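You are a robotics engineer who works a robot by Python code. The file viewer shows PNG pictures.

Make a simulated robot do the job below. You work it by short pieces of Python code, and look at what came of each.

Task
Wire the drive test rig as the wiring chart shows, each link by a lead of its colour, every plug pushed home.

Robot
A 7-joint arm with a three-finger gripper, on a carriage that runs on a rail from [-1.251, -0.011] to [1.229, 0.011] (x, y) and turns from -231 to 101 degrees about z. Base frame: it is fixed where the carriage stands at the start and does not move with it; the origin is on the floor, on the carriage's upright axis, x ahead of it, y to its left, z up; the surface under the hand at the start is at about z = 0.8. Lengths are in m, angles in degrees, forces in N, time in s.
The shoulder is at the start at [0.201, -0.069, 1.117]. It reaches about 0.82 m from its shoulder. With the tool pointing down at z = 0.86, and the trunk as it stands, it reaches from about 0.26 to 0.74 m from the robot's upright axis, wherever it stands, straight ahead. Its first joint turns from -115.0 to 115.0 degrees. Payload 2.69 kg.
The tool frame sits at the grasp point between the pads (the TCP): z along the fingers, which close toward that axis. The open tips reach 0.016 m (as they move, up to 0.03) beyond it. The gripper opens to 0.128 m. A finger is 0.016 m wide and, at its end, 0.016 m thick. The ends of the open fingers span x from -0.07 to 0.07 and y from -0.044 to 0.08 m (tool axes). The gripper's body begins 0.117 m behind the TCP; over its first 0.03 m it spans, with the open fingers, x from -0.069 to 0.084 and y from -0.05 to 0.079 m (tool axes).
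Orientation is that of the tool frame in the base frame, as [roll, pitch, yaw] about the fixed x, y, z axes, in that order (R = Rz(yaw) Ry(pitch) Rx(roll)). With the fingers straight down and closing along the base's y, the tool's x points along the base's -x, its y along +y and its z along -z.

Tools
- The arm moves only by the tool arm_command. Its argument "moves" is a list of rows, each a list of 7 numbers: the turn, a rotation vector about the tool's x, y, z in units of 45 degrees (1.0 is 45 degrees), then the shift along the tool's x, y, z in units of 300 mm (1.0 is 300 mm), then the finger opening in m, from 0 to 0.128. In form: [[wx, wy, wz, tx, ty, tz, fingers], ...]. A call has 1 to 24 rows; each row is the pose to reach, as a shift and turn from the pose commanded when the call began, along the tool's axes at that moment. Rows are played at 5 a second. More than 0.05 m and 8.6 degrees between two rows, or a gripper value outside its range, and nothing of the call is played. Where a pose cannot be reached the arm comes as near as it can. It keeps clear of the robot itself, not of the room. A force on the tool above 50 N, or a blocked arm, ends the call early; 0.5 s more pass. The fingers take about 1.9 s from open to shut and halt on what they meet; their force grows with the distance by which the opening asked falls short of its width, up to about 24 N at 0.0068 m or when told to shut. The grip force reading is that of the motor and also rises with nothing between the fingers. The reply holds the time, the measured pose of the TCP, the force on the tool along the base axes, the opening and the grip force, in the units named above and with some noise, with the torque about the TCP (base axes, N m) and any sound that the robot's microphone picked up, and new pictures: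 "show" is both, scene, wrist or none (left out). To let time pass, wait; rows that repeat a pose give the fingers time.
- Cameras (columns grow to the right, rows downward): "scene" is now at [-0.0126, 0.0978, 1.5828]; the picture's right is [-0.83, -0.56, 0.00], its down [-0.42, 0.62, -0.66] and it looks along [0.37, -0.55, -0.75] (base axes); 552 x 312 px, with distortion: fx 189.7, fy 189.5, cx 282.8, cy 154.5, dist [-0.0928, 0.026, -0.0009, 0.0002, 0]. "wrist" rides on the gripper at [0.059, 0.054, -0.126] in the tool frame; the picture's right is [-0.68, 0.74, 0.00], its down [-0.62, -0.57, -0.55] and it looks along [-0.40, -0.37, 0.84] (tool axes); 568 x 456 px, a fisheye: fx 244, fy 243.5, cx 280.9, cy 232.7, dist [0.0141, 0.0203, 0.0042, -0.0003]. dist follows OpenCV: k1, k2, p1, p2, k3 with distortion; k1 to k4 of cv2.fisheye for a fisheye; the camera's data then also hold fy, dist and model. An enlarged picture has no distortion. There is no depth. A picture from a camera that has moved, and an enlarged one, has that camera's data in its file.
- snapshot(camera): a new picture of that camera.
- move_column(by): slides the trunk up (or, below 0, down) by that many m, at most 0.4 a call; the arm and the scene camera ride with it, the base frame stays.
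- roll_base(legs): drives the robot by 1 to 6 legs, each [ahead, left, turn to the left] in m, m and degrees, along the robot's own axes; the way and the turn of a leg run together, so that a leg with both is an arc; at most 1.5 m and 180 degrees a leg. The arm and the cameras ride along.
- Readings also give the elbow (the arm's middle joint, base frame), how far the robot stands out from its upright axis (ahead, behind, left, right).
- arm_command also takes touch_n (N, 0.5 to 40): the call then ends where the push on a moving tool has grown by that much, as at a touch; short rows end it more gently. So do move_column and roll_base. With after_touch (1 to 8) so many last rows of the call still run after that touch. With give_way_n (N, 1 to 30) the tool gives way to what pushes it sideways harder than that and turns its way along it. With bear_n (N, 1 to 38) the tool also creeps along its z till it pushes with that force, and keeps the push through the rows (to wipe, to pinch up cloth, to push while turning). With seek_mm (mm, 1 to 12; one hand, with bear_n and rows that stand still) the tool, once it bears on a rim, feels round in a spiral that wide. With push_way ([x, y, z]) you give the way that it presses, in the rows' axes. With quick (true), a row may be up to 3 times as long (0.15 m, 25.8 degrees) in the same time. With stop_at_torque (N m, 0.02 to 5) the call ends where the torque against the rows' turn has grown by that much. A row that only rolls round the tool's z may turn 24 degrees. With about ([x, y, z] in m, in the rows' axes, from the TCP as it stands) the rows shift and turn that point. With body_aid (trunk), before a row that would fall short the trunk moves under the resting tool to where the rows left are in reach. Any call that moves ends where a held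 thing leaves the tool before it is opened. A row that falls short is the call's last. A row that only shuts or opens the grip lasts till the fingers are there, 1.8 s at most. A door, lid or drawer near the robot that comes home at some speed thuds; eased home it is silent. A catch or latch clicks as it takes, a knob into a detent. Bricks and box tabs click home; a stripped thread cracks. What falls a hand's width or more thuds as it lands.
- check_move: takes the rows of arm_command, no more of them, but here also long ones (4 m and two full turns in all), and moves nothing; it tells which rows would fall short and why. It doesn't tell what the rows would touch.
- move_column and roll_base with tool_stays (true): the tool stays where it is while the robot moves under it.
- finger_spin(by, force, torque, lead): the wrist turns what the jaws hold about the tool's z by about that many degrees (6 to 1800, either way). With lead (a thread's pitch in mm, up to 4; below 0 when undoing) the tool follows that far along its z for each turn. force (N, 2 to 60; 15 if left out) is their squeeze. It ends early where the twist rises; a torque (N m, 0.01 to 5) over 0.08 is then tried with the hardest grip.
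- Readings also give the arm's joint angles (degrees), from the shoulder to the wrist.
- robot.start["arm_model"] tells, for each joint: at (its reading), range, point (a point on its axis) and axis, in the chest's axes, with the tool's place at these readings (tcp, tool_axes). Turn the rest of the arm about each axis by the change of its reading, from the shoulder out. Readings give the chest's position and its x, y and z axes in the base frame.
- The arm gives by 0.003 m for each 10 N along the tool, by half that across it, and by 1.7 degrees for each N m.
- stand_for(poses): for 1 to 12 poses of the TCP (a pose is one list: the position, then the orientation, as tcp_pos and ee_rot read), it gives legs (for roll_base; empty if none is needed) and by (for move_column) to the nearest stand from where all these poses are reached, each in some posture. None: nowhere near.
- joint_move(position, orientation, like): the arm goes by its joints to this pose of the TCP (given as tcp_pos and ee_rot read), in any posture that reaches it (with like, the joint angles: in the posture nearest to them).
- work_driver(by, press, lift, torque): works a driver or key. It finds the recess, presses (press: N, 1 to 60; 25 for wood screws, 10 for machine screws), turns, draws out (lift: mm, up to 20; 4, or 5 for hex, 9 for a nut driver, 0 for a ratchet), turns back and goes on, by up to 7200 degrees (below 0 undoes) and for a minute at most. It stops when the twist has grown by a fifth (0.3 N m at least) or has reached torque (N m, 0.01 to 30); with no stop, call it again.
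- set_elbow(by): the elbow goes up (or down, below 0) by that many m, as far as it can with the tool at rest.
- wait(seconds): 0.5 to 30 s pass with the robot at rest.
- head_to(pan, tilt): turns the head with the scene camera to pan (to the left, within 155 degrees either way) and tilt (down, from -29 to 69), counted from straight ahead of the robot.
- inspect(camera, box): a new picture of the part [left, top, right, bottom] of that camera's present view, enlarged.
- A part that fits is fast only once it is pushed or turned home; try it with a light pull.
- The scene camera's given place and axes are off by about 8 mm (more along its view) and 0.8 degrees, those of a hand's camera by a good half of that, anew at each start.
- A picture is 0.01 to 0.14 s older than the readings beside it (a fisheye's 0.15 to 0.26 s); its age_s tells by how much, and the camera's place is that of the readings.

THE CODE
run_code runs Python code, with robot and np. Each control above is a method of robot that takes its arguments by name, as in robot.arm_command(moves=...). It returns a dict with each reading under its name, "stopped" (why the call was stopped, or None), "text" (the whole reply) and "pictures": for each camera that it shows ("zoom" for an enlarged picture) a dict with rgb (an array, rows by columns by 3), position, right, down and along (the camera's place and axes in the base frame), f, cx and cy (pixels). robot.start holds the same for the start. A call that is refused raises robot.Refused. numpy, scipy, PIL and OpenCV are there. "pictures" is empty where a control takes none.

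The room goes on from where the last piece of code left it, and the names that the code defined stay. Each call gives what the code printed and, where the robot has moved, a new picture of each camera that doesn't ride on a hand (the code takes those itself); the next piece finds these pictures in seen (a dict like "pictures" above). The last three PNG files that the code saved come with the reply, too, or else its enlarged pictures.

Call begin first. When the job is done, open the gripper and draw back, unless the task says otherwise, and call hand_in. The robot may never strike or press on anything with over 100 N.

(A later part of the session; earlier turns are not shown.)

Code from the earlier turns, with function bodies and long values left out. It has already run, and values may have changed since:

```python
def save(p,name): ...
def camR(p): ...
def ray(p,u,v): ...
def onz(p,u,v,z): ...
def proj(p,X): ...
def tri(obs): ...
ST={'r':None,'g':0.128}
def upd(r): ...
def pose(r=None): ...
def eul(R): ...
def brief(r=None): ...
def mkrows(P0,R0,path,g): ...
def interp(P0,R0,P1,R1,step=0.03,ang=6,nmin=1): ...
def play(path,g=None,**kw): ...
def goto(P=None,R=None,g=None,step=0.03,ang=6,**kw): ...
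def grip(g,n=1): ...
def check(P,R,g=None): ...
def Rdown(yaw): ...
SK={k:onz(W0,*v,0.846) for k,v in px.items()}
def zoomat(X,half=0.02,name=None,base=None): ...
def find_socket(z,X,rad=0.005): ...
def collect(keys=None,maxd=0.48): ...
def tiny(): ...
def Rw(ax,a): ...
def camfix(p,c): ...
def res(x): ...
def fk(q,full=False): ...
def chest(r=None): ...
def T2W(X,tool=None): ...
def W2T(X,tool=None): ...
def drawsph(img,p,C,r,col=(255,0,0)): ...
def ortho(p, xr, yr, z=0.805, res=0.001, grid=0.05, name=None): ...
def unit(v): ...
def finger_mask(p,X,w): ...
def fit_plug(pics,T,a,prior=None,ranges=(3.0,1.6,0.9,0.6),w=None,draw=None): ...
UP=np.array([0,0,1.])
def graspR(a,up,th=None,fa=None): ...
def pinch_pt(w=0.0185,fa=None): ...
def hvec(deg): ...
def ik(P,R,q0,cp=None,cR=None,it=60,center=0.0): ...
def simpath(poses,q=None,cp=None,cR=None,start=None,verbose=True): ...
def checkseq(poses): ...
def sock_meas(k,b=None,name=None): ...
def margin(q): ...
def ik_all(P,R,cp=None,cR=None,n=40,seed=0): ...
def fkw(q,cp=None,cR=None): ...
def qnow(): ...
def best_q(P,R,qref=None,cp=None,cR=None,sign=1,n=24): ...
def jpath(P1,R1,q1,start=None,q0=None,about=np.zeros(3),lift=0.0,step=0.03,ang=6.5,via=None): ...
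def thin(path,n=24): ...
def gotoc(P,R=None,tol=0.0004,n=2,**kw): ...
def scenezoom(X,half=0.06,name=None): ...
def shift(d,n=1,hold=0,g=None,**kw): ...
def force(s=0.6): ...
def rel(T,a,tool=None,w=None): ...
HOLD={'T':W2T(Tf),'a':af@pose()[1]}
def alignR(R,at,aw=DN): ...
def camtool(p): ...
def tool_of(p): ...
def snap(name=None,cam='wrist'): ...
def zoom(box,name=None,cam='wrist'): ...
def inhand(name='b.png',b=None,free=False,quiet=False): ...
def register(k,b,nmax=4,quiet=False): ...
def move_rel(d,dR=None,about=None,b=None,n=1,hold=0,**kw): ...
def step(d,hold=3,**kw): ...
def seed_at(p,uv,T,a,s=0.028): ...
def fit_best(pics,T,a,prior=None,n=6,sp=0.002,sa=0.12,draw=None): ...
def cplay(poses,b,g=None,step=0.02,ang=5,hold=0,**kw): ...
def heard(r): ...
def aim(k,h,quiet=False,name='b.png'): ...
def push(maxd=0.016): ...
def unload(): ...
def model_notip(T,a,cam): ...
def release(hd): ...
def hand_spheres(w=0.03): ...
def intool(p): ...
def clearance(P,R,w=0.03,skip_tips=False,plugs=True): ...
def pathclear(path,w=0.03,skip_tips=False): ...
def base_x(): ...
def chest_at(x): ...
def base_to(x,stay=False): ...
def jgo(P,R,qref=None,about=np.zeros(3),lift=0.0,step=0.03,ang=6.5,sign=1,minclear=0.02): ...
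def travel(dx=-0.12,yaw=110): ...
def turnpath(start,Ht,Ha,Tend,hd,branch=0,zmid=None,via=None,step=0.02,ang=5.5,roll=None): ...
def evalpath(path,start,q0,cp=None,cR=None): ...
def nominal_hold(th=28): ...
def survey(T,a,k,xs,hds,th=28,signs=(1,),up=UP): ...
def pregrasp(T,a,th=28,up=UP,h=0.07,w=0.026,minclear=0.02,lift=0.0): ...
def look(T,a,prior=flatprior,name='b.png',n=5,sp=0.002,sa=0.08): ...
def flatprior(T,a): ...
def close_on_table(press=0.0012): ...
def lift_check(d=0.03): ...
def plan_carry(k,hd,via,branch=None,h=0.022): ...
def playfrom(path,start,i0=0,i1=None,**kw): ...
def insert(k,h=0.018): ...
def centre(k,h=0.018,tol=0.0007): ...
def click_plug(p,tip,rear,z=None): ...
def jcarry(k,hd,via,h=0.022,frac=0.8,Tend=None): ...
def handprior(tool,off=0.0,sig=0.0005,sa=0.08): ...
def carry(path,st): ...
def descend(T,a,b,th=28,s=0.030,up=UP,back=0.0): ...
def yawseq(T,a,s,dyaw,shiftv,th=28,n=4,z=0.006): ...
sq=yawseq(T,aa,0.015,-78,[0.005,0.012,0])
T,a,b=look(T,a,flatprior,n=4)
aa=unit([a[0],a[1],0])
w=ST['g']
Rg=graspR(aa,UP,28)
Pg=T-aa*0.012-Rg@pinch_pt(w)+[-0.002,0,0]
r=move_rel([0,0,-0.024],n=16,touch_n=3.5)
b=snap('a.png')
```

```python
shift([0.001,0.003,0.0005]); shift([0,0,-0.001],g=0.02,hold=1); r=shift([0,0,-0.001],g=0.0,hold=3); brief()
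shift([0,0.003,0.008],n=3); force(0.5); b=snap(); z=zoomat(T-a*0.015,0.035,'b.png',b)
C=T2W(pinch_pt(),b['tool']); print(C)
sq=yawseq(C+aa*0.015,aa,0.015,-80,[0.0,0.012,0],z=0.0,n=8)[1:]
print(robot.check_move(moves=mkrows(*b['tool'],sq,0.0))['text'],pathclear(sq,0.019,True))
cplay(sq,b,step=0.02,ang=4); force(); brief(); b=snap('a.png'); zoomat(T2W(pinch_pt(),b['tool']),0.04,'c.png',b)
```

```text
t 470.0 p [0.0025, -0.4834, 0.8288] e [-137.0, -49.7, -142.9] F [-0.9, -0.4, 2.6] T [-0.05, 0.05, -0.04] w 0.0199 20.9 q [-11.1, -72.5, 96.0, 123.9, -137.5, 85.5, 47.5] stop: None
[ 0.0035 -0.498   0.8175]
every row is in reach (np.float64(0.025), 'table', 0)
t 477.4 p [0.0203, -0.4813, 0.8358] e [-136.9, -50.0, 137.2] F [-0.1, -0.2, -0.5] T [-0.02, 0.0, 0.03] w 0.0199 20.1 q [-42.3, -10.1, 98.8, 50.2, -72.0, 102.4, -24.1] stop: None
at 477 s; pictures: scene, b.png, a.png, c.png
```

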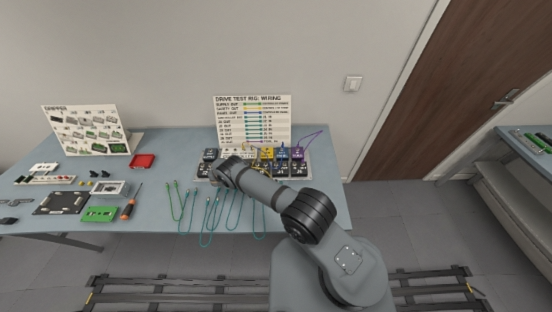

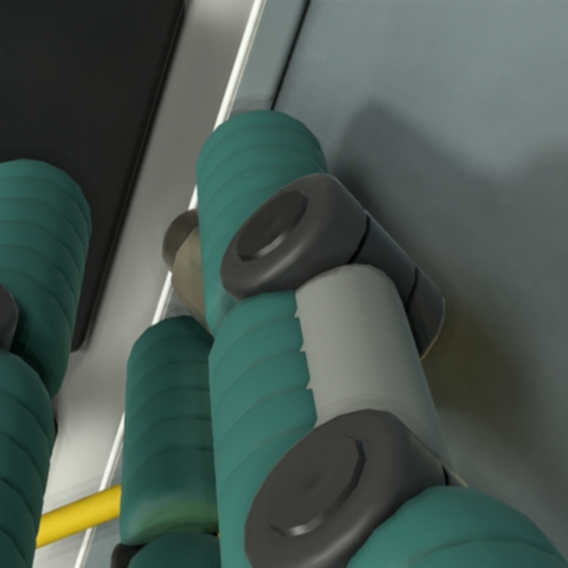

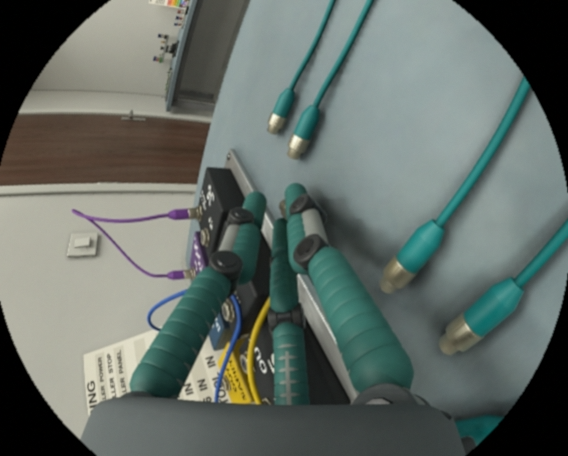

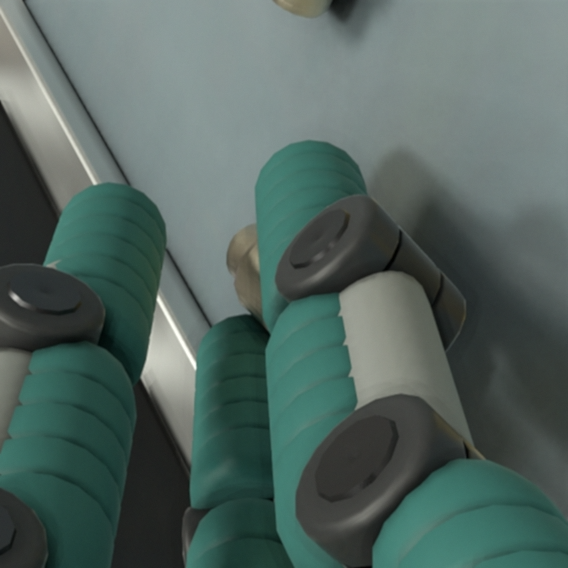

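```python
an=Rw(UP,-80)@aa
r=move_rel([0,0,-0.012],n=8,touch_n=3.5); print(r['stopped'] and r['stopped'][:20])
shift([0,0,0.002],g=0.026,hold=3); shift(-an*0.015+[0,0,0.001],n=4); force()
b=snap('a.png'); T0=T2W(pinch_pt(0.026),b['tool'])+an*0.030; T0[2]=0.8087
T,a,b=look(T0,an,flatprior,n=8,sp=0.002,sa=0.1); print(rel(T,a,b['tool']))
```

```text
stopped in row 7: th
plug [-0.0094 -0.4857  0.8088] [-0.9998  0.0111  0.0145] {'n': 47, 'inl': 45, 'med': 0.023} moved [1.2 0.6 0.1]
pinch 28.4 mm from tip, axis offset (A,side,z) [-3.9 -3.7  2.7] mm, theta 28.7, side angle 8.2
at 482 s; pictures: scene, a.png, b.png
```

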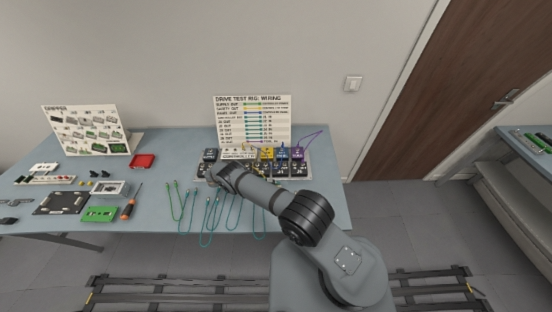

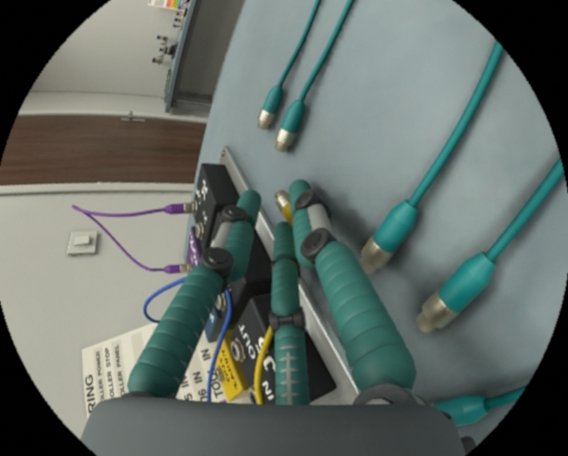

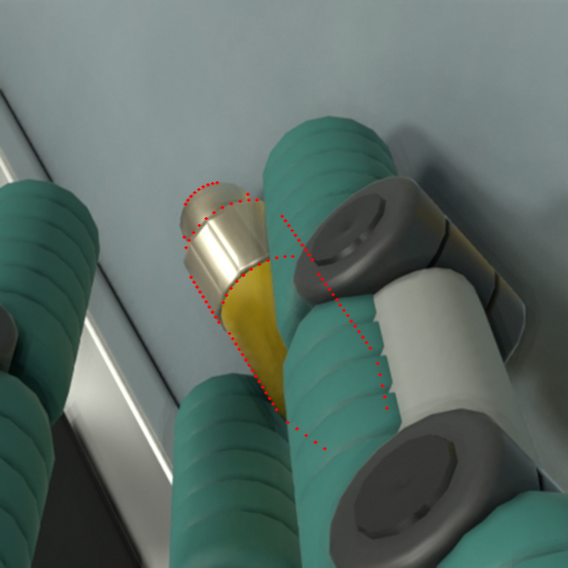

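```python
aa=unit([a[0],a[1],0]); w=ST['g']; Rg=graspR(aa,UP,28); Pg=T-aa*0.030-Rg@pinch_pt(w)
USEDtmp=clearance(Pg+[0,0,0.002],Rg,w,True); print(USEDtmp)
cplay([(Pg+UP*0.006,Rg)],b,step=0.002,ang=2,touch_n=5)
r=move_rel([0,0,-0.008],n=6,touch_n=3.5); print(r['stopped'] and r['stopped'][:20]); force(0.5)
T,a,b=look(T,a,flatprior,n=4); print(rel(T,a,b['tool']))
HOLD['T']=W2T(T,b['tool']); HOLD['a']=a@b['tool'][1]
```

```text
(np.float64(0.009683203979794774), 'rig')
stopped in row 5: th
plug [-0.0084 -0.4792  0.8097] [-0.987   0.1594  0.0221] {'n': 56, 'inl': 54, 'med': 0.025} moved [1.  6.5 0.8]
pinch 27.9 mm from tip, axis offset (A,side,z) [-1.5 -2.7  1.5] mm, theta 29.5, side angle 11.9
at 485 s; pictures: scene, b.png
```

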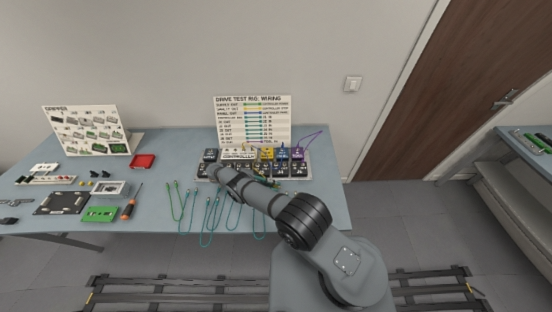

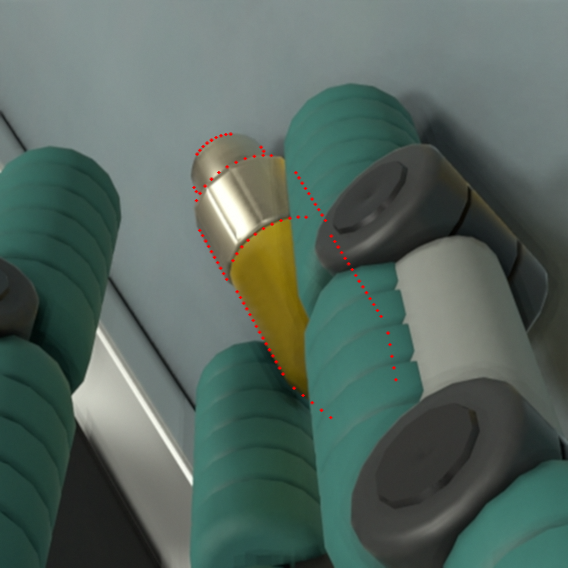

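```python
shift([0.001,0,0]); close_on_table(0.0008); shift([0,0,0.03],n=4); force(0.5); brief()
b=snap('a.png'); tool=b['tool']; Tn,an_=nominal_hold(); z=zoomat(T2W(Tn-an_*0.018,tool),0.028,None,b)
T,a,inf=fit_best([z],T2W(Tn,tool),tool[1]@an_,handprior(tool),n=8,sp=0.0012,sa=0.08,draw='b.png'); print(rel(T,a,tool),inf)
HOLD['T']=W2T(T,tool); HOLD['a']=a@tool[1]
```

```text
closed 0.0186 17.3 [0.2, -1.6, 6.6]
t 489.8 p [0.0326, -0.48, 0.8562] e [-136.9, -49.6, 132.0] F [-0.2, 0.3, 0.6] T [-0.01, 0.01, 0.0] w 0.0186 17.2 q [-66.0, 22.6, 102.8, 32.9, -80.4, 113.9, -40.0] stop: None
pinch 27.1 mm from tip, axis offset (A,side,z) [-1.1  0.1  0.6] mm, theta 29.2, side angle 4.1 {'n': 46, 'inl': 44, 'med': 0.029}
at 490 s; pictures: scene, a.png, b.png
```

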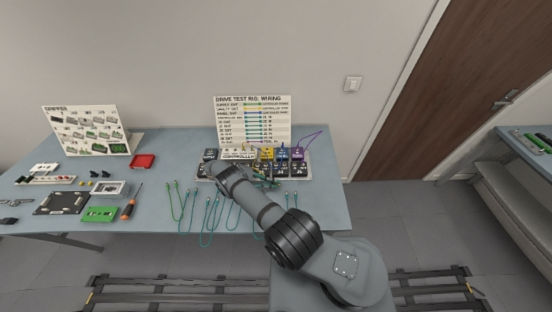

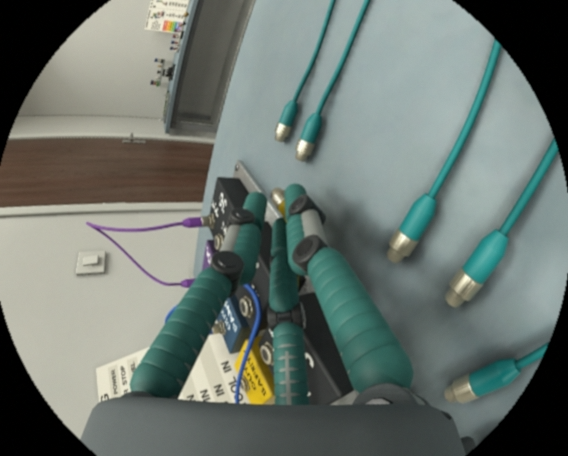

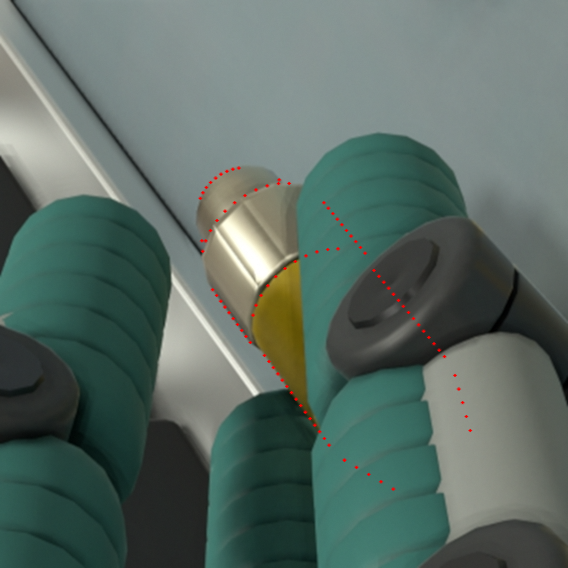

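```python
shift([0,0,0.03],n=3); b=snap(); st=b['tool']
m,path=jcarry(None,-15,[[0.01,-0.50,0.90]],frac=1.0,Tend=[0.05,-0.55,0.905])
if m>12 and carry(path,st):
    base_to(0.27,stay=True); b=snap('a.png'); st=b['tool']; inhand('b.png',b)
    m,path=jcarry('SAFETY',-55,[[0.065,-0.66,0.905]],h=0.04)
    if m>12 and carry(path,st):
        b=snap('a.png'); inhand('b.png',b); zoomat(SK['SAFETY']+[0,0.03,0],0.07,'c.png',b)
```

```text
hd -15 margin 0 n 23 clear (np.float64(0.037), 'rig', 1) [-112.  119.   68.   58.   21.   61.  -93.]
  plug axis [[-1.0, 0.0, -0.0], [-1.0, 0.2, -0.2], [-0.7, 0.4, -0.6], [-0.4, 0.4, -0.8], [-0.1, 0.2, -1.0], [-0.0, -0.0, -1.0]]
at 491 s; pictures: scene
```

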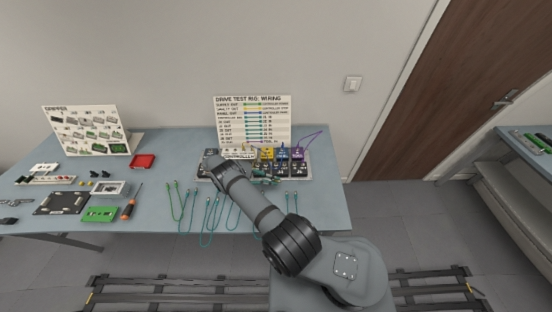

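```python
base_to(0.03,stay=True); brief(); b=snap(); st=b['tool']
m,path=jcarry(None,-15,[[0.01,-0.52,0.90]],frac=1.0,Tend=[0.05,-0.58,0.905])
print(robot.check_move(moves=mkrows(*st,thin(path),0.0))['text'])
```

```text
base [0.0353, -0.0003, -91.0] None
t 496.0 p [0.0357, -0.4825, 0.8856] e [-136.9, -49.6, 131.9] F [0.5, -0.8, -0.1] T [-0.01, 0.03, 0.01] w 0.0186 16.9 q [-89.8, 76.0, 85.8, 69.9, -92.0, 81.0, -18.8] stop: None
hd -15 margin 29 n 21 clear (np.float64(0.032), 'rig', 2) [ -67.  100.   67.   62.   13.   73. -119.]
  plug axis [[-1.0, 0.1, -0.0], [-0.9, 0.4, -0.2], [-0.7, 0.5, -0.5], [-0.4, 0.5, -0.8], [-0.1, 0.3, -0.9], [-0.0, -0.0, -1.0]]
every row is in reach
at 496 s; pictures: scene
```

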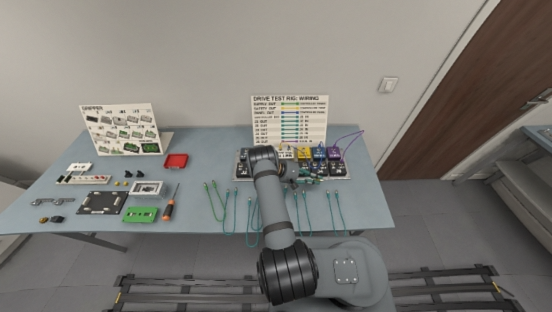

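```python
if carry(path,st):
    base_to(0.25,stay=True); brief(); b=snap('a.png'); st=b['tool']; inhand('b.png',b)
    m,path=jcarry('SAFETY',-55,[[0.065,-0.66,0.905]],h=0.04)
    if m>12 and carry(path,st):
        b=snap('a.png'); inhand('b.png',b); zoomat(SK['SAFETY']+[0,0.03,0],0.07,'c.png',b)
```

```text
t 502.2 p [0.0321, -0.5742, 0.9508] e [168.0, 27.2, 132.8] F [0.5, -1.4, -0.3] T [-0.05, 0.0, 0.01] w 0.0186 17.5 q [-65.9, 99.2, 65.8, 63.4, 12.8, 73.0, -119.3] stop: None
base [0.2543, 0.0053, -91.0] None
t 507.9 p [0.0397, -0.5743, 0.9488] e [168.3, 27.4, 133.1] F [-0.7, -0.9, -0.3] T [0.04, 0.01, -0.02] w 0.0186 17.4 q [-20.7, 71.2, 73.6, 45.4, -1.5, 93.0, -134.8] stop: None
pinch 27.5 mm from tip, axis offset (A,side,z) [-1.2  0.1  0.7] mm, theta 30.1, side angle 1.4 {'n': 45, 'inl': 44, 'med': 0.025}
hd -55 margin 35 n 9 clear (np.float64(0.049), 'rig', 8) [-33.  75.  79.  37.  15.  71. -85.]
  plug axis [[-0.0, -0.0, -1.0], [-0.0, -0.0, -1.0], [-0.0, -0.0, -1.0], [-0.0, -0.0, -1.0], [-0.0, 0.0, -1.0], [-0.0, -0.0, -1.0]]
t 511.2 p [0.0574, -0.6807, 0.9314] e [164.9, 26.5, 92.0] F [0.4, -0.1, -0.9] T [0.04, 0.03, -0.01] w 0.0186 17.2 q [-31.2, 74.1, 77.2, 39.4, 14.4, 71.4, -85.6] stop: None
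pinch 27.6 mm from tip, axis offset (A,side,z) [-1.2  0.1  0.7] mm, theta 30.1, side angle 0.9 {'n': 43, 'inl': 42, 'med': 0.026}
at 511 s; pictures: scene, a.png, b.png, c.png
```

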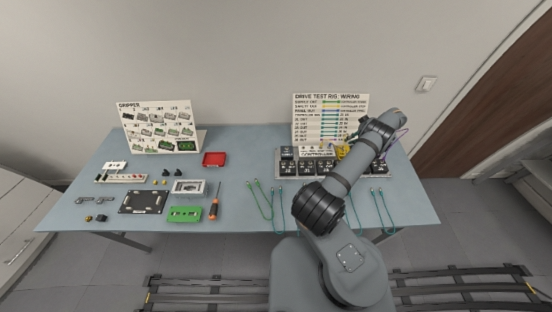

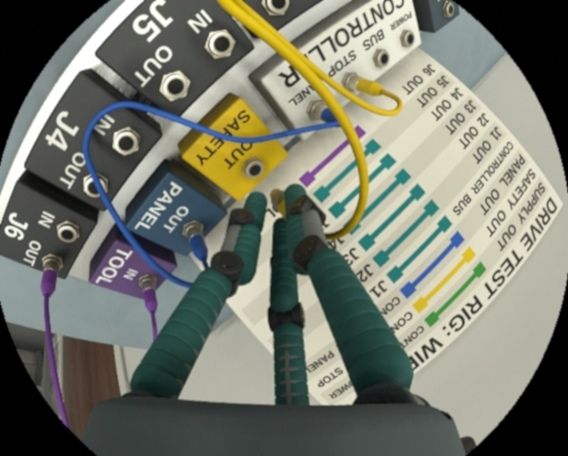

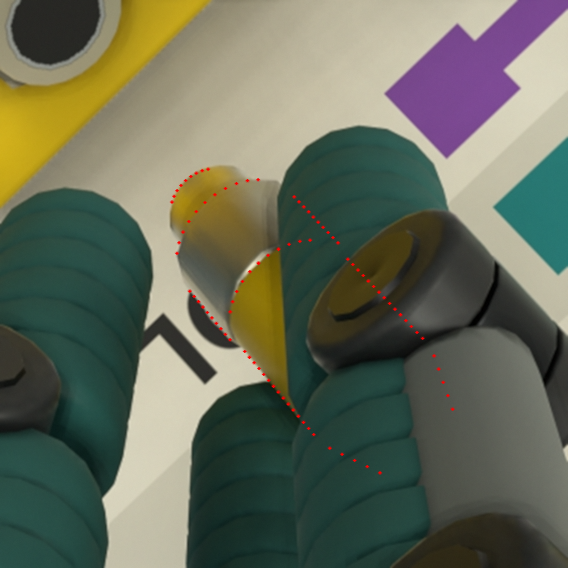

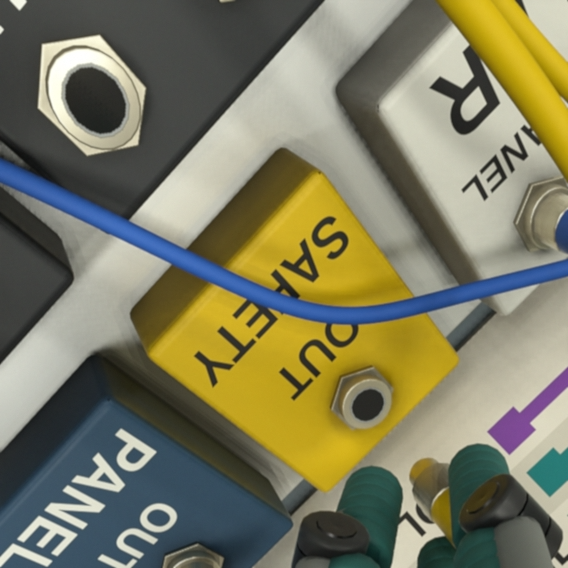

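```python
if insert('SAFETY'):
    release(-55); b=snap('a.png'); move_rel([-0.02,0.06,0.05],n=5); force(1.0); b=snap('c.png')
```

```text
pinch 27.6 mm from tip, axis offset (A,side,z) [-1.2  0.1  0.7] mm, theta 30.1, side angle 1.0 {'n': 44, 'inl': 43, 'med': 0.026}
reg ['SAFETY', 'J5OUT', 'J5IN', 'J4IN'] d [-2.56  0.34 -0.03] res 1.5
tip error mm [-1.02 -1.18 21.47] tilt [-0.2 -0.1] {'n': 44, 'inl': 43, 'med': 0.026}
tip error mm [ 1.24 -0.49  0.57] tilt [3.  0.6] {'n': 46, 'inl': 40, 'med': 0.069}
tip error mm [0.28 0.25 0.36] tilt [-0.1 -0.6] {'n': 45, 'inl': 41, 'med': 0.048}
touch stopped in row 9:  [0.0, -0.4, 0.8]
push [2.4, 1.7, 10.0] [-0.1, -0.13, 0.05] [] 
   10 [1.93, 0.91, 9.01] [-0.12, -0.14, 0.08] 0.0186 []
   12 [2.43, 2.69, 11.19] [-0.1, -0.18, 0.08] 0.0186 ['heard: snap']
   14 [2.35, 3.14, 13.74] [-0.17, -0.24, 0.08] 0.0186 []
unloaded [-0.1  0.7 -3.5]
pull [0.53, 1.9, -1.57]
t 534.6 p [0.0285, -0.6338, 0.9507] e [168.6, 27.1, 93.7] F [0.7, 0.2, 0.4] T [-0.04, -0.03, 0.0] w 0.0338 0.1 q [-37.3, 85.8, 71.9, 45.8, 14.0, 70.3, -91.8] stop: None
at 537 s; pictures: scene, b.png, a.png, c.png
```

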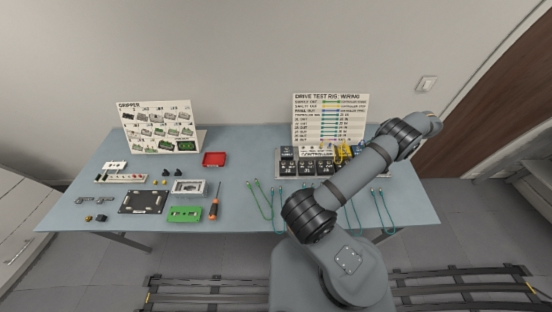

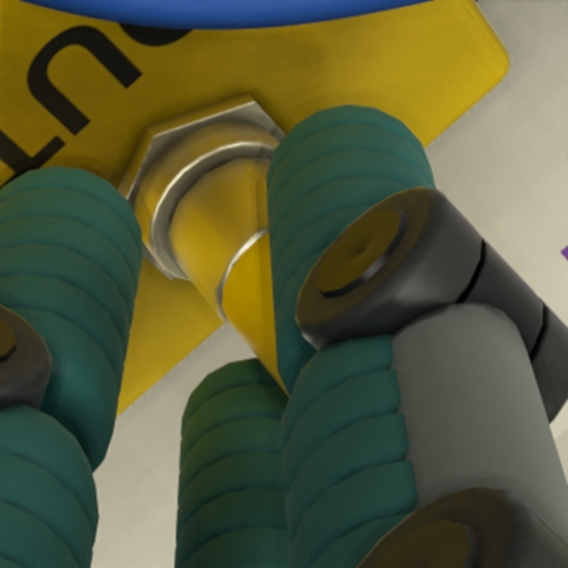

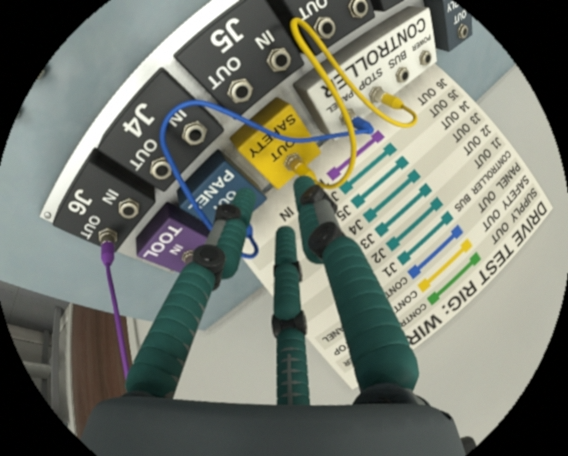

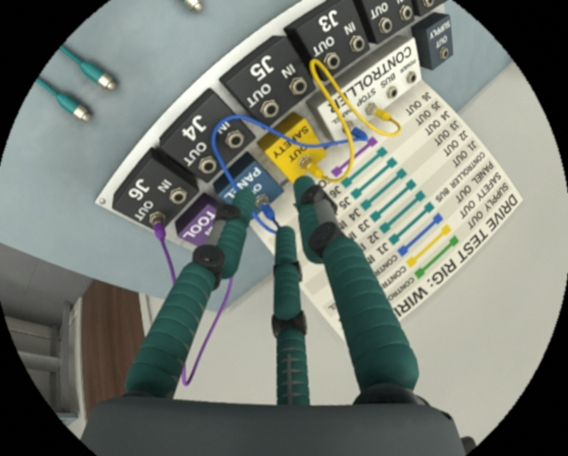

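```python
move_rel([0,0.05,0.05],n=4)
jgo([base_x()-0.12,-0.45,1.08],Rw([1,0,0],10)@Rdown(110)); base_to(0.62)
jgo([0.45,-0.52,1.08],Rw([1,0,0],22)@Rdown(132)); grip(0.128); force(); b=snap('a.png'); ortho(b,(0.1,0.85),(-0.75,-0.18),z=0.808,name='b.png'); bT=b
```

```text
jgo n 7 q [-61.  96.  41.  71. -33.  91. -81.] err 0.0 margin 30 clear (np.float64(0.174), 'rig', 0) ymin -0.513
base [0.6245, 0.0044, -91.2] None
jgo n 4 q [ -25.   52.   54.   50.  -49.  117. -109.] err 0.0 margin 42 clear (np.float64(0.197), 'rig', 3) ymin -0.52
at 547 s; pictures: scene, a.png, b.png
```

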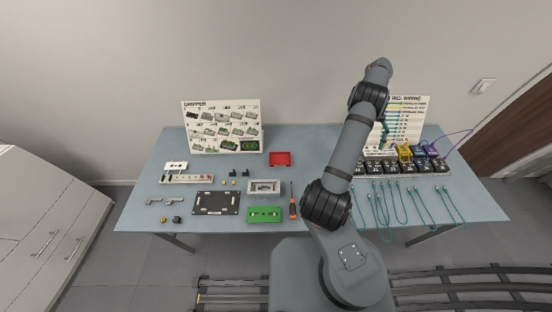

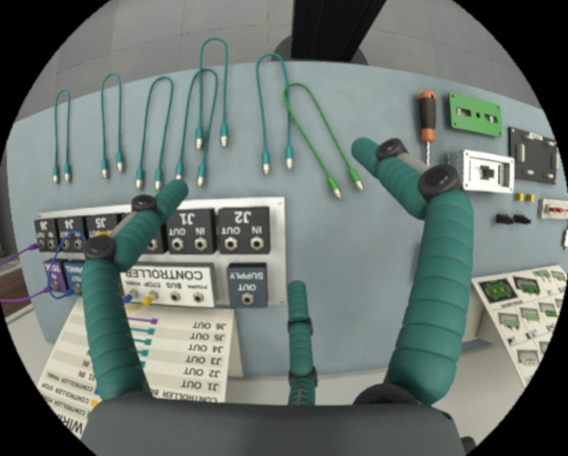

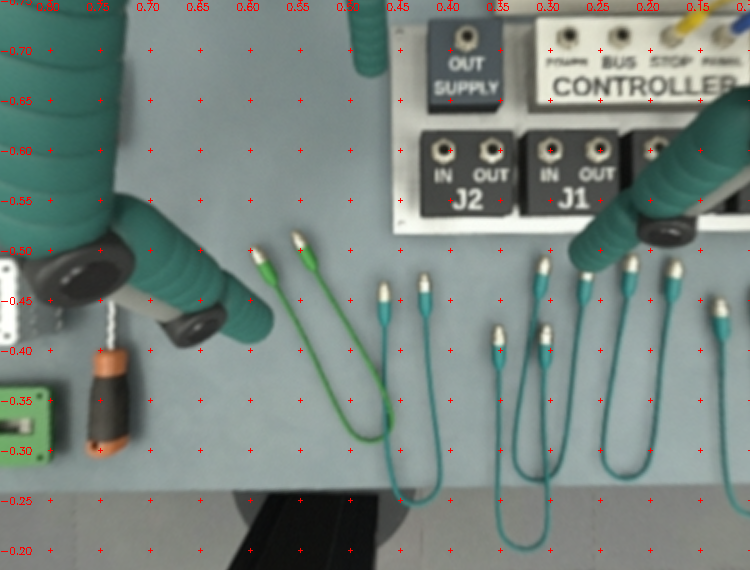

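```python
T,a=click_plug(b,(339,198),(330,176)); print(T,a)
grip(0.026); jgo([base_x()-0.12,-0.45,1.06],Rw([1,0,0],10)@Rdown(110)); base_to(0.80)
pregrasp(T,a); brief(); T,a,b=look(T,a,flatprior,n=6,sp=0.003); save(b,'a.png')
```

```text
[ 0.5555 -0.5195  0.8085] [ 0.3958 -0.9184  0.    ]
jgo n 4 q [-64.  98.  45.  70. -31.  87. -78.] err 0.0 margin 37 clear (np.float64(0.196), 'rig', 0) ymin -0.498
base [0.7936, 0.0073, -91.4] None
jgo n 29 q [-33. 114.  89.  58.  36.  89.  37.] err 0.0002 margin 21 clear (np.float64(0.07), 'table', 28) ymin -0.477
t 559.6 p [0.5376, -0.4773, 0.897] e [-136.7, -50.0, -117.7] F [-0.5, 0.1, -0.4] T [0.0, 0.0, 0.01] w 0.0257 0.0 q [-31.9, 112.7, 86.3, 61.9, 36.7, 88.2, 35.9] stop: None
plug [ 0.5566 -0.519   0.8096] [ 0.4606 -0.8876 -0.0036] {'n': 94, 'inl': 93, 'med': 0.029} moved [1.2 0.5 1.1]
at 560 s; pictures: scene, b.png, a.png
```

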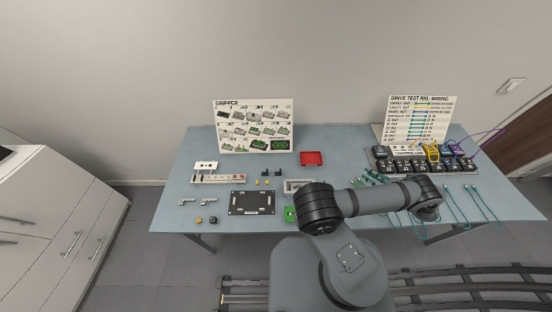

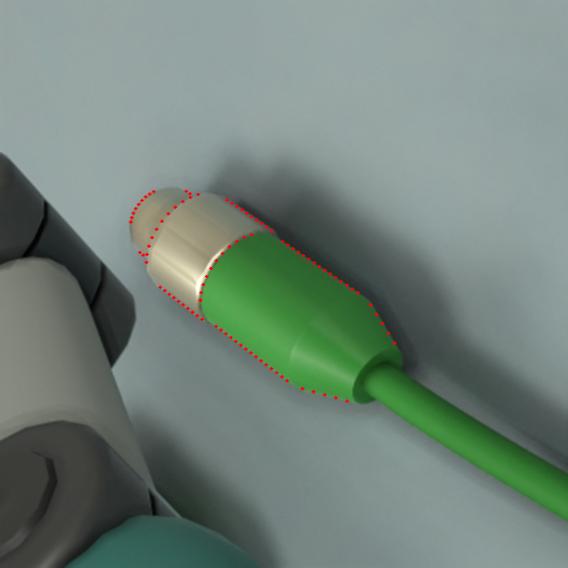

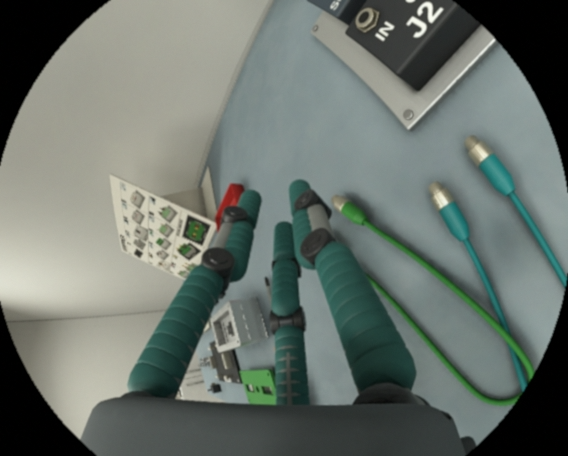

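```python
if descend(T,a,b): 
    close_on_table(); b=lift_check(); shift([0,0.02,0.08],n=5); base_to(0.55); brief(); b=snap('a.png'); scenezoom([0.45,-0.42,0.82],0.25,'c.png')
```

```text
touch: stopped in row 12: [1.0, -1.1, 1.9] pinch 30.3 mm from tip, axis offset (A,side,z) [-1.2  0.9  0.7] mm, theta 28.5, side angle -0.1 {'n': 50, 'inl': 50, 'med': 0.014}
closed 0.0179 20.4 [-1.1, 0.4, 4.8]
t 570.5 p [0.5352, -0.4781, 0.8566] e [-137.3, -49.7, -112.8] F [0.8, -0.6, -0.4] T [0.0, 0.0, 0.02] w 0.0024 24.2 q [-22.3, 103.1, 94.1, 54.1, 32.2, 90.2, 34.2] stop: None
Traceback (most recent call last):
  File "code57", line 18, in lift_check
    shift([0,0,d],n=max(3,int(d/0.008))); force(0.5); brief(); b=snap(); inhand('b.png',b); return b
                                                                         ~~~~~~^^^^^^^^^^^
  File "code32", line 21, in inhand
    T,a,inf=fit_plug([z],T,a,None if free else handprior(tool,SIDE['off']),draw=name)
            ~~~~~~~~^^^^^^^^^^^^^^^^^^^^^^^^^^^^^^^^^^^^^^^^^^^^^^^^^^^^^^^^^^^^^^^^^
  File "code17", line 63, in fit_plug
    rr=rs(s.x,False); T=M@(T-C0)+C0+s.x[:3]; a=M@a
  File "code17", line 59, in rs
    return np.concatenate(out)
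           ~~~~~~~~~~~~~~^^^^^
ValueError: need at least one array to concatenate
at 571 s; pictures: scene, b.png
```

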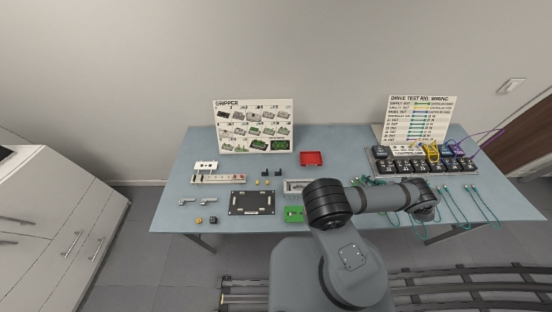

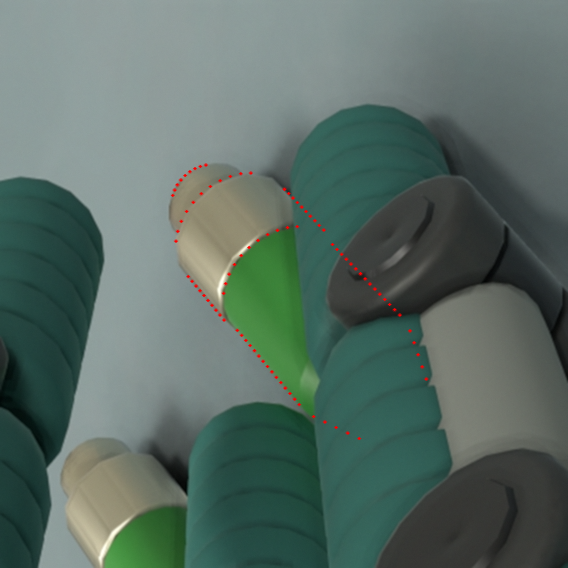

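```python
b=snap('a.png'); grip(0.026); shift([0,0,0.045],n=3); force(); b=snap('c.png'); ortho(b,(0.35,0.75),(-0.65,-0.25),z=0.808,name='b.png')
```

```text
at 576 s; pictures: scene, a.png, c.png, b.png
```

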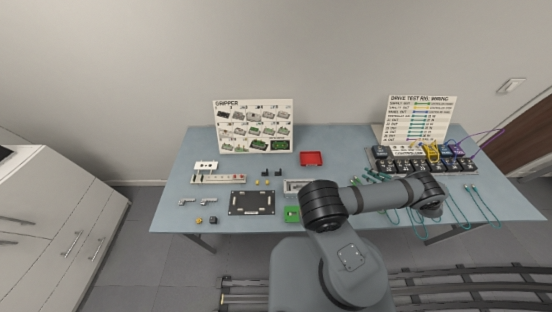

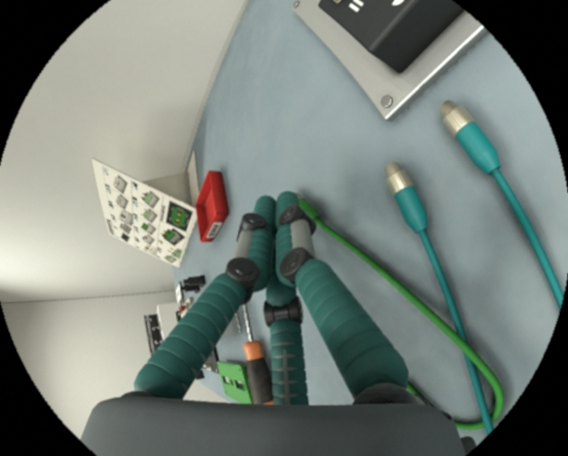

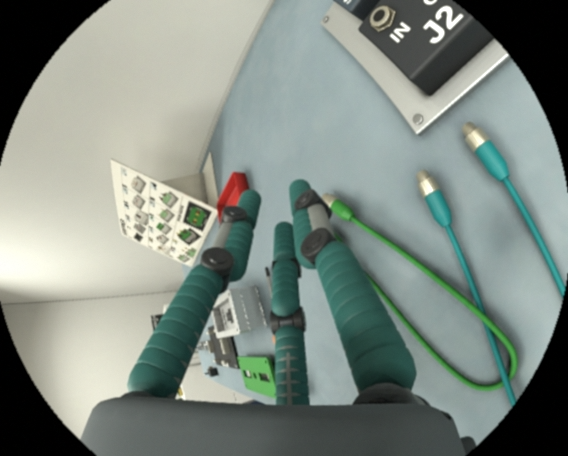

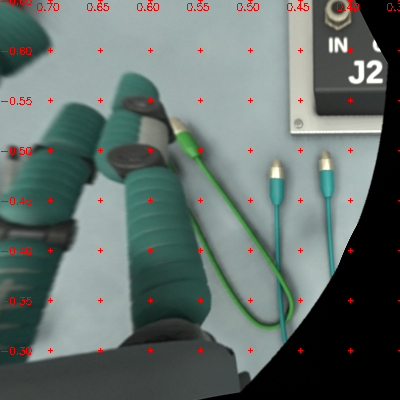

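```python
T,a=np.array([0.572,-0.533,0.809]),unit([0.55,-0.83,0])
pregrasp(T,a,h=0.075); T,a,b=look(T,a,flatprior,n=8,sp=0.003,sa=0.1)
if descend(T,a,b,s=0.029):
    close_on_table(); force(0.5); brief(); b=snap(); inhand('a.png',b)
```

```text
jgo n 1 q [-23. 100.  88.  56.  27.  95.  35.] err 0.0 margin 31 clear (np.float64(0.075), 'table', 0) ymin -0.495
plug [ 0.5747 -0.5338  0.808 ] [ 0.4934 -0.8698  0.0016] {'n': 39, 'inl': 35, 'med': 0.074} moved [ 2.7 -0.8 -1. ]
touch: stopped in row 12: [-0.5, -0.9, 0.5] pinch 27.3 mm from tip, axis offset (A,side,z) [-2.2 -2.6  1.1] mm, theta 27.8, side angle -1.6 {'n': 31, 'inl': 29, 'med': 0.038}
closed 0.0192 22.0 [0.2, 0.3, 2.9]
t 585.5 p [0.5524, -0.4981, 0.8268] e [-136.1, -49.8, -111.4] F [-0.5, -0.1, 2.6] T [-0.05, -0.04, -0.02] w 0.0192 21.6 q [-19.6, 97.5, 97.5, 52.7, 33.6, 89.4, 33.0] stop: None
pinch 23.2 mm from tip, axis offset (A,side,z) [-1.6 -0.1  0.9] mm, theta 27.9, side angle -1.6 {'n': 37, 'inl': 37, 'med': 0.025}
at 586 s; pictures: scene, b.png, a.png
```

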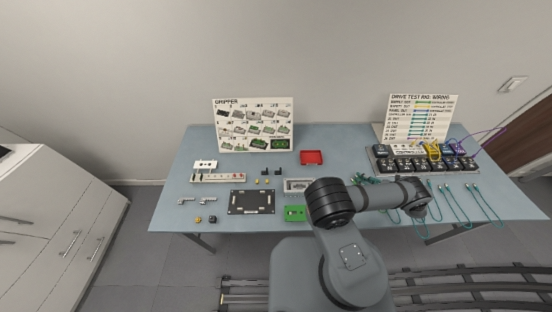

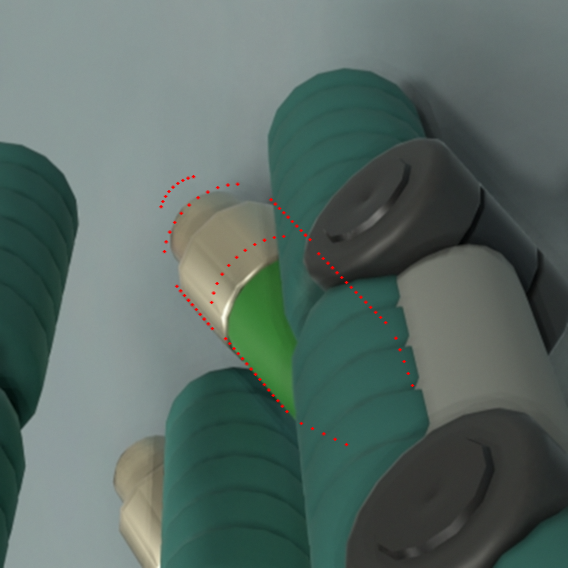

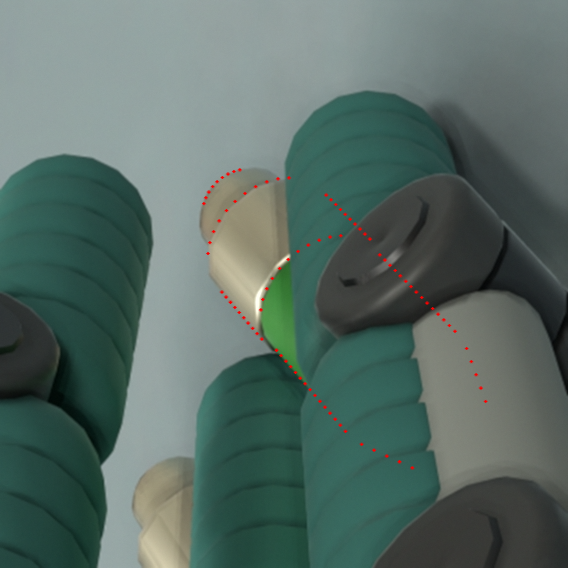

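```python
tool=b['tool']; aw=tool[1]@HOLD['a']; aa=unit([aw[0],aw[1],0])
shift([0,0,0.0035],g=0.025,hold=3); shift(-aa*0.005,n=2); r=move_rel([0,0,-0.005],n=5,touch_n=3.0); print(r['stopped'] and r['stopped'][:20]); force(0.5)
T,a,b=look(T2W(HOLD['T'],tool),aw,flatprior,n=6); print(rel(T,a,b['tool']))
HOLD['T']=W2T(T,b['tool']); HOLD['a']=a@b['tool'][1]
close_on_table(); force(0.5); brief(); b=snap(); inhand('a.png',b)
```

```text
stopped in row 3: th
plug [ 0.5736 -0.5314  0.8083] [ 0.5203 -0.8539  0.0084] {'n': 46, 'inl': 46, 'med': 0.029} moved [ 0.7 -1.2  0.4]
pinch 28.9 mm from tip, axis offset (A,side,z) [-2.3 -0.7  1.2] mm, theta 28.2, side angle -1.5
closed 0.0177 21.3 [1.3, 0.1, 5.0]
t 591.3 p [0.5492, -0.4926, 0.828] e [-136.2, -50.4, -111.2] F [1.0, -0.2, 4.6] T [-0.03, -0.06, -0.01] w 0.0177 21.4 q [-18.8, 97.5, 97.7, 52.7, 33.2, 89.8, 32.0] stop: None
pinch 28.0 mm from tip, axis offset (A,side,z) [-2.  -0.1  1.1] mm, theta 28.2, side angle -2.2 {'n': 40, 'inl': 39, 'med': 0.017}
at 591 s; pictures: scene, b.png, a.png
```

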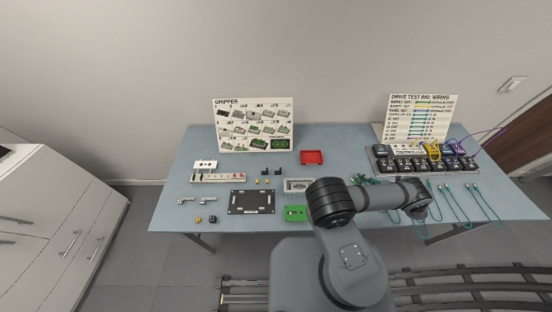

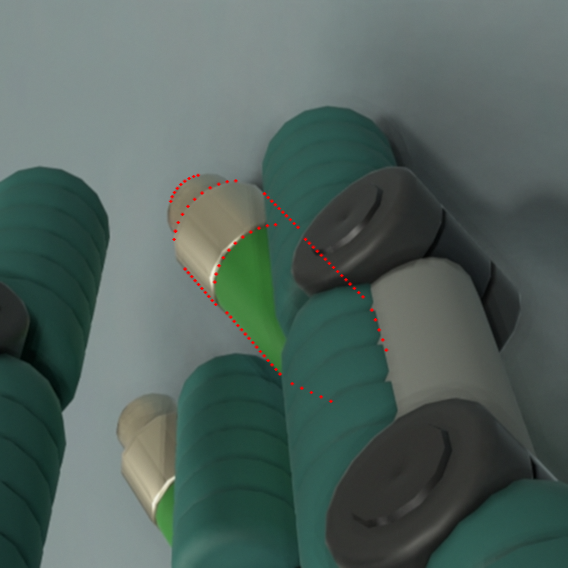

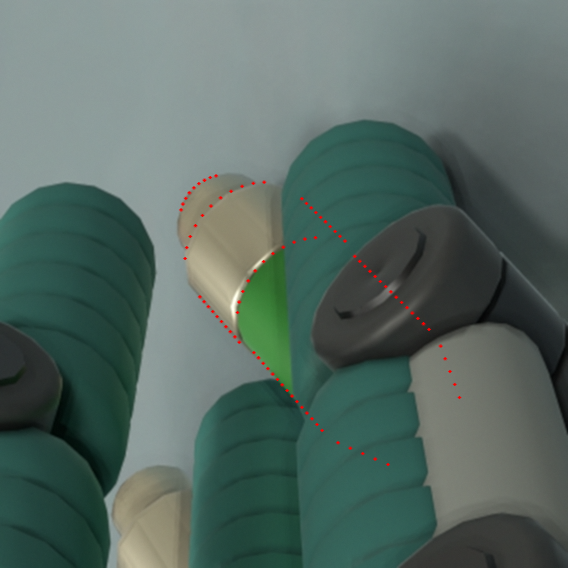

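```python
for dz in (0.002,0.002,0.003,0.005,0.01):
    r=shift([0,0,dz],n=2,hold=2); print(r['gripper_width'],r['gripper_force'],r['force'],r['stopped'])
    if r['gripper_width']<0.015: break
if r['gripper_width']>0.015: force(1.0); brief(); b=snap(); inhand('b.png',b)
```

```text
0.0177 21.6 [-0.6, 0.0, 0.6] None
0.0177 21.8 [-0.1, -0.3, -0.8] None
0.0177 21.5 [-0.7, -0.4, 0.0] None
0.0177 21.9 [-0.5, 0.9, -0.8] None
0.0177 21.7 [0.0, -0.3, 0.0] None
t 596.8 p [0.5508, -0.4931, 0.8469] e [-136.4, -50.2, -111.2] F [-0.2, -0.4, -0.7] T [-0.03, 0.02, 0.02] w 0.0177 22.0 q [-21.6, 100.0, 93.9, 55.9, 33.1, 90.0, 32.6] stop: None
pinch 28.0 mm from tip, axis offset (A,side,z) [-2.  -0.1  1.1] mm, theta 28.2, side angle -2.3 {'n': 39, 'inl': 39, 'med': 0.016}
at 597 s; pictures: scene, b.png
```

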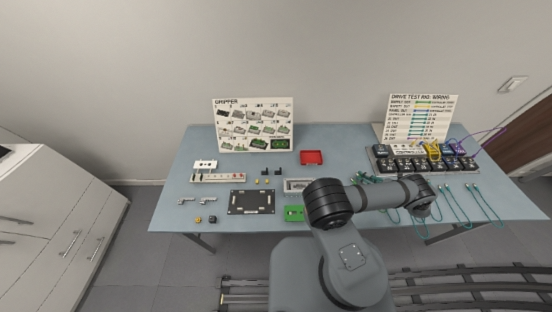

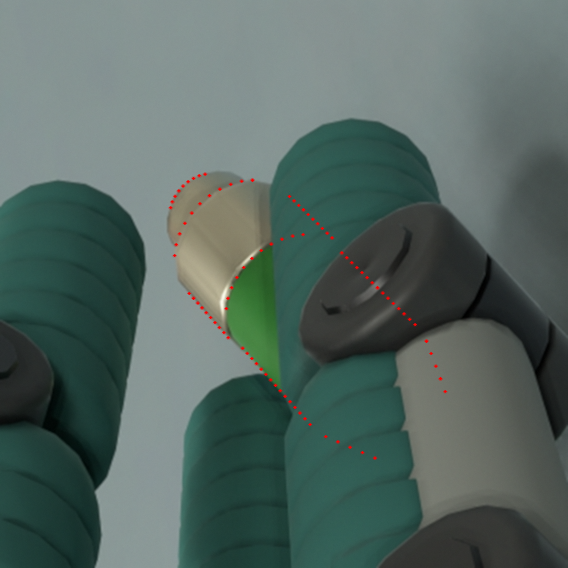

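```python
def held(): return ST['r']['gripper_width']>0.015
shift([0,0.025,0.085],n=8); print(held())
base_to(0.53); brief(); b=snap('a.png'); scenezoom([0.45,-0.42,0.82],0.25,'c.png'); inhand('b.png',b)
```

```text
True
base [0.5321, 0.0039, -91.7] None
t 601.9 p [0.283, -0.4689, 0.9342] e [-136.3, -50.2, -111.4] F [-0.2, -0.4, 0.4] T [0.0, 0.02, 0.01] w 0.0177 21.3 q [-29.8, 110.7, 78.5, 66.8, 28.5, 94.4, 34.0] stop: None
pinch 27.9 mm from tip, axis offset (A,side,z) [-1.9 -0.   1. ] mm, theta 28.2, side angle -2.1 {'n': 38, 'inl': 38, 'med': 0.012}
at 603 s; pictures: scene, a.png, c.png, b.png
```

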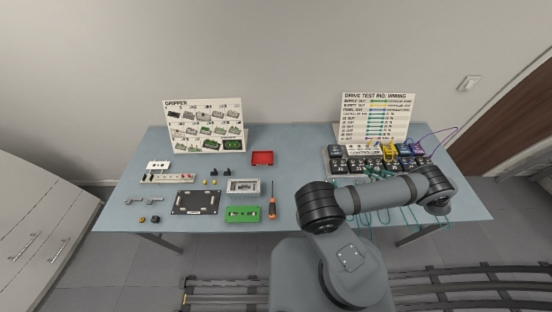

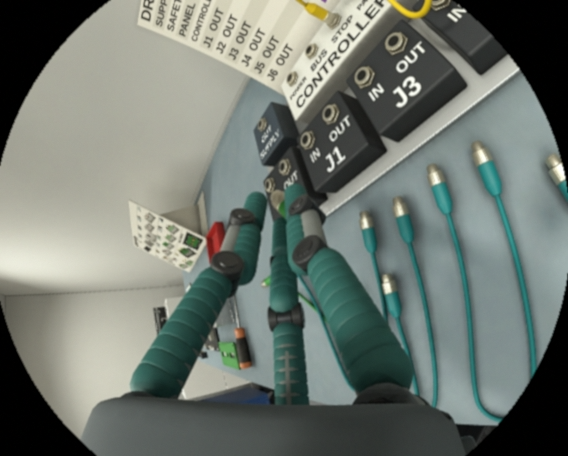

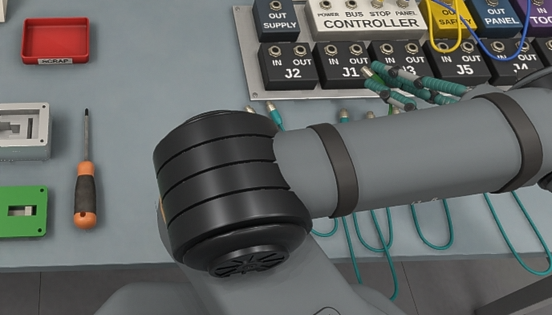

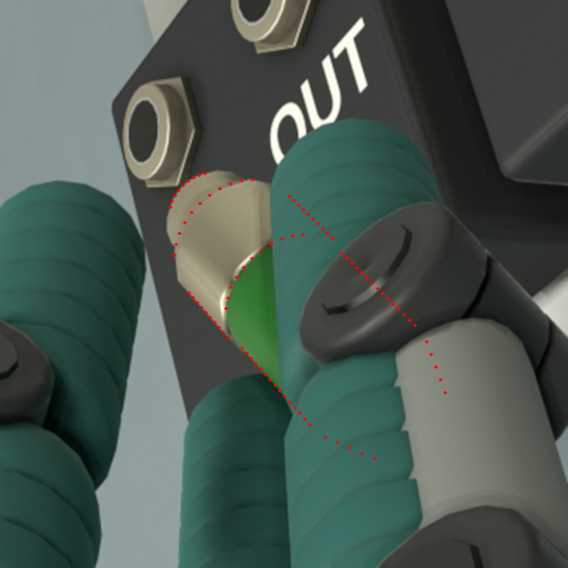

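```python
print(onz(b,266,283,0.8085)); z=zoom([235,255,335,335],'a.png'); ortho(b,(0.1,0.7),(-0.6,-0.2),z=0.808,name='b.png')
```

```text
[ 0.5534 -0.4748  0.8085]
at 603 s; pictures: a.png, b.png
```

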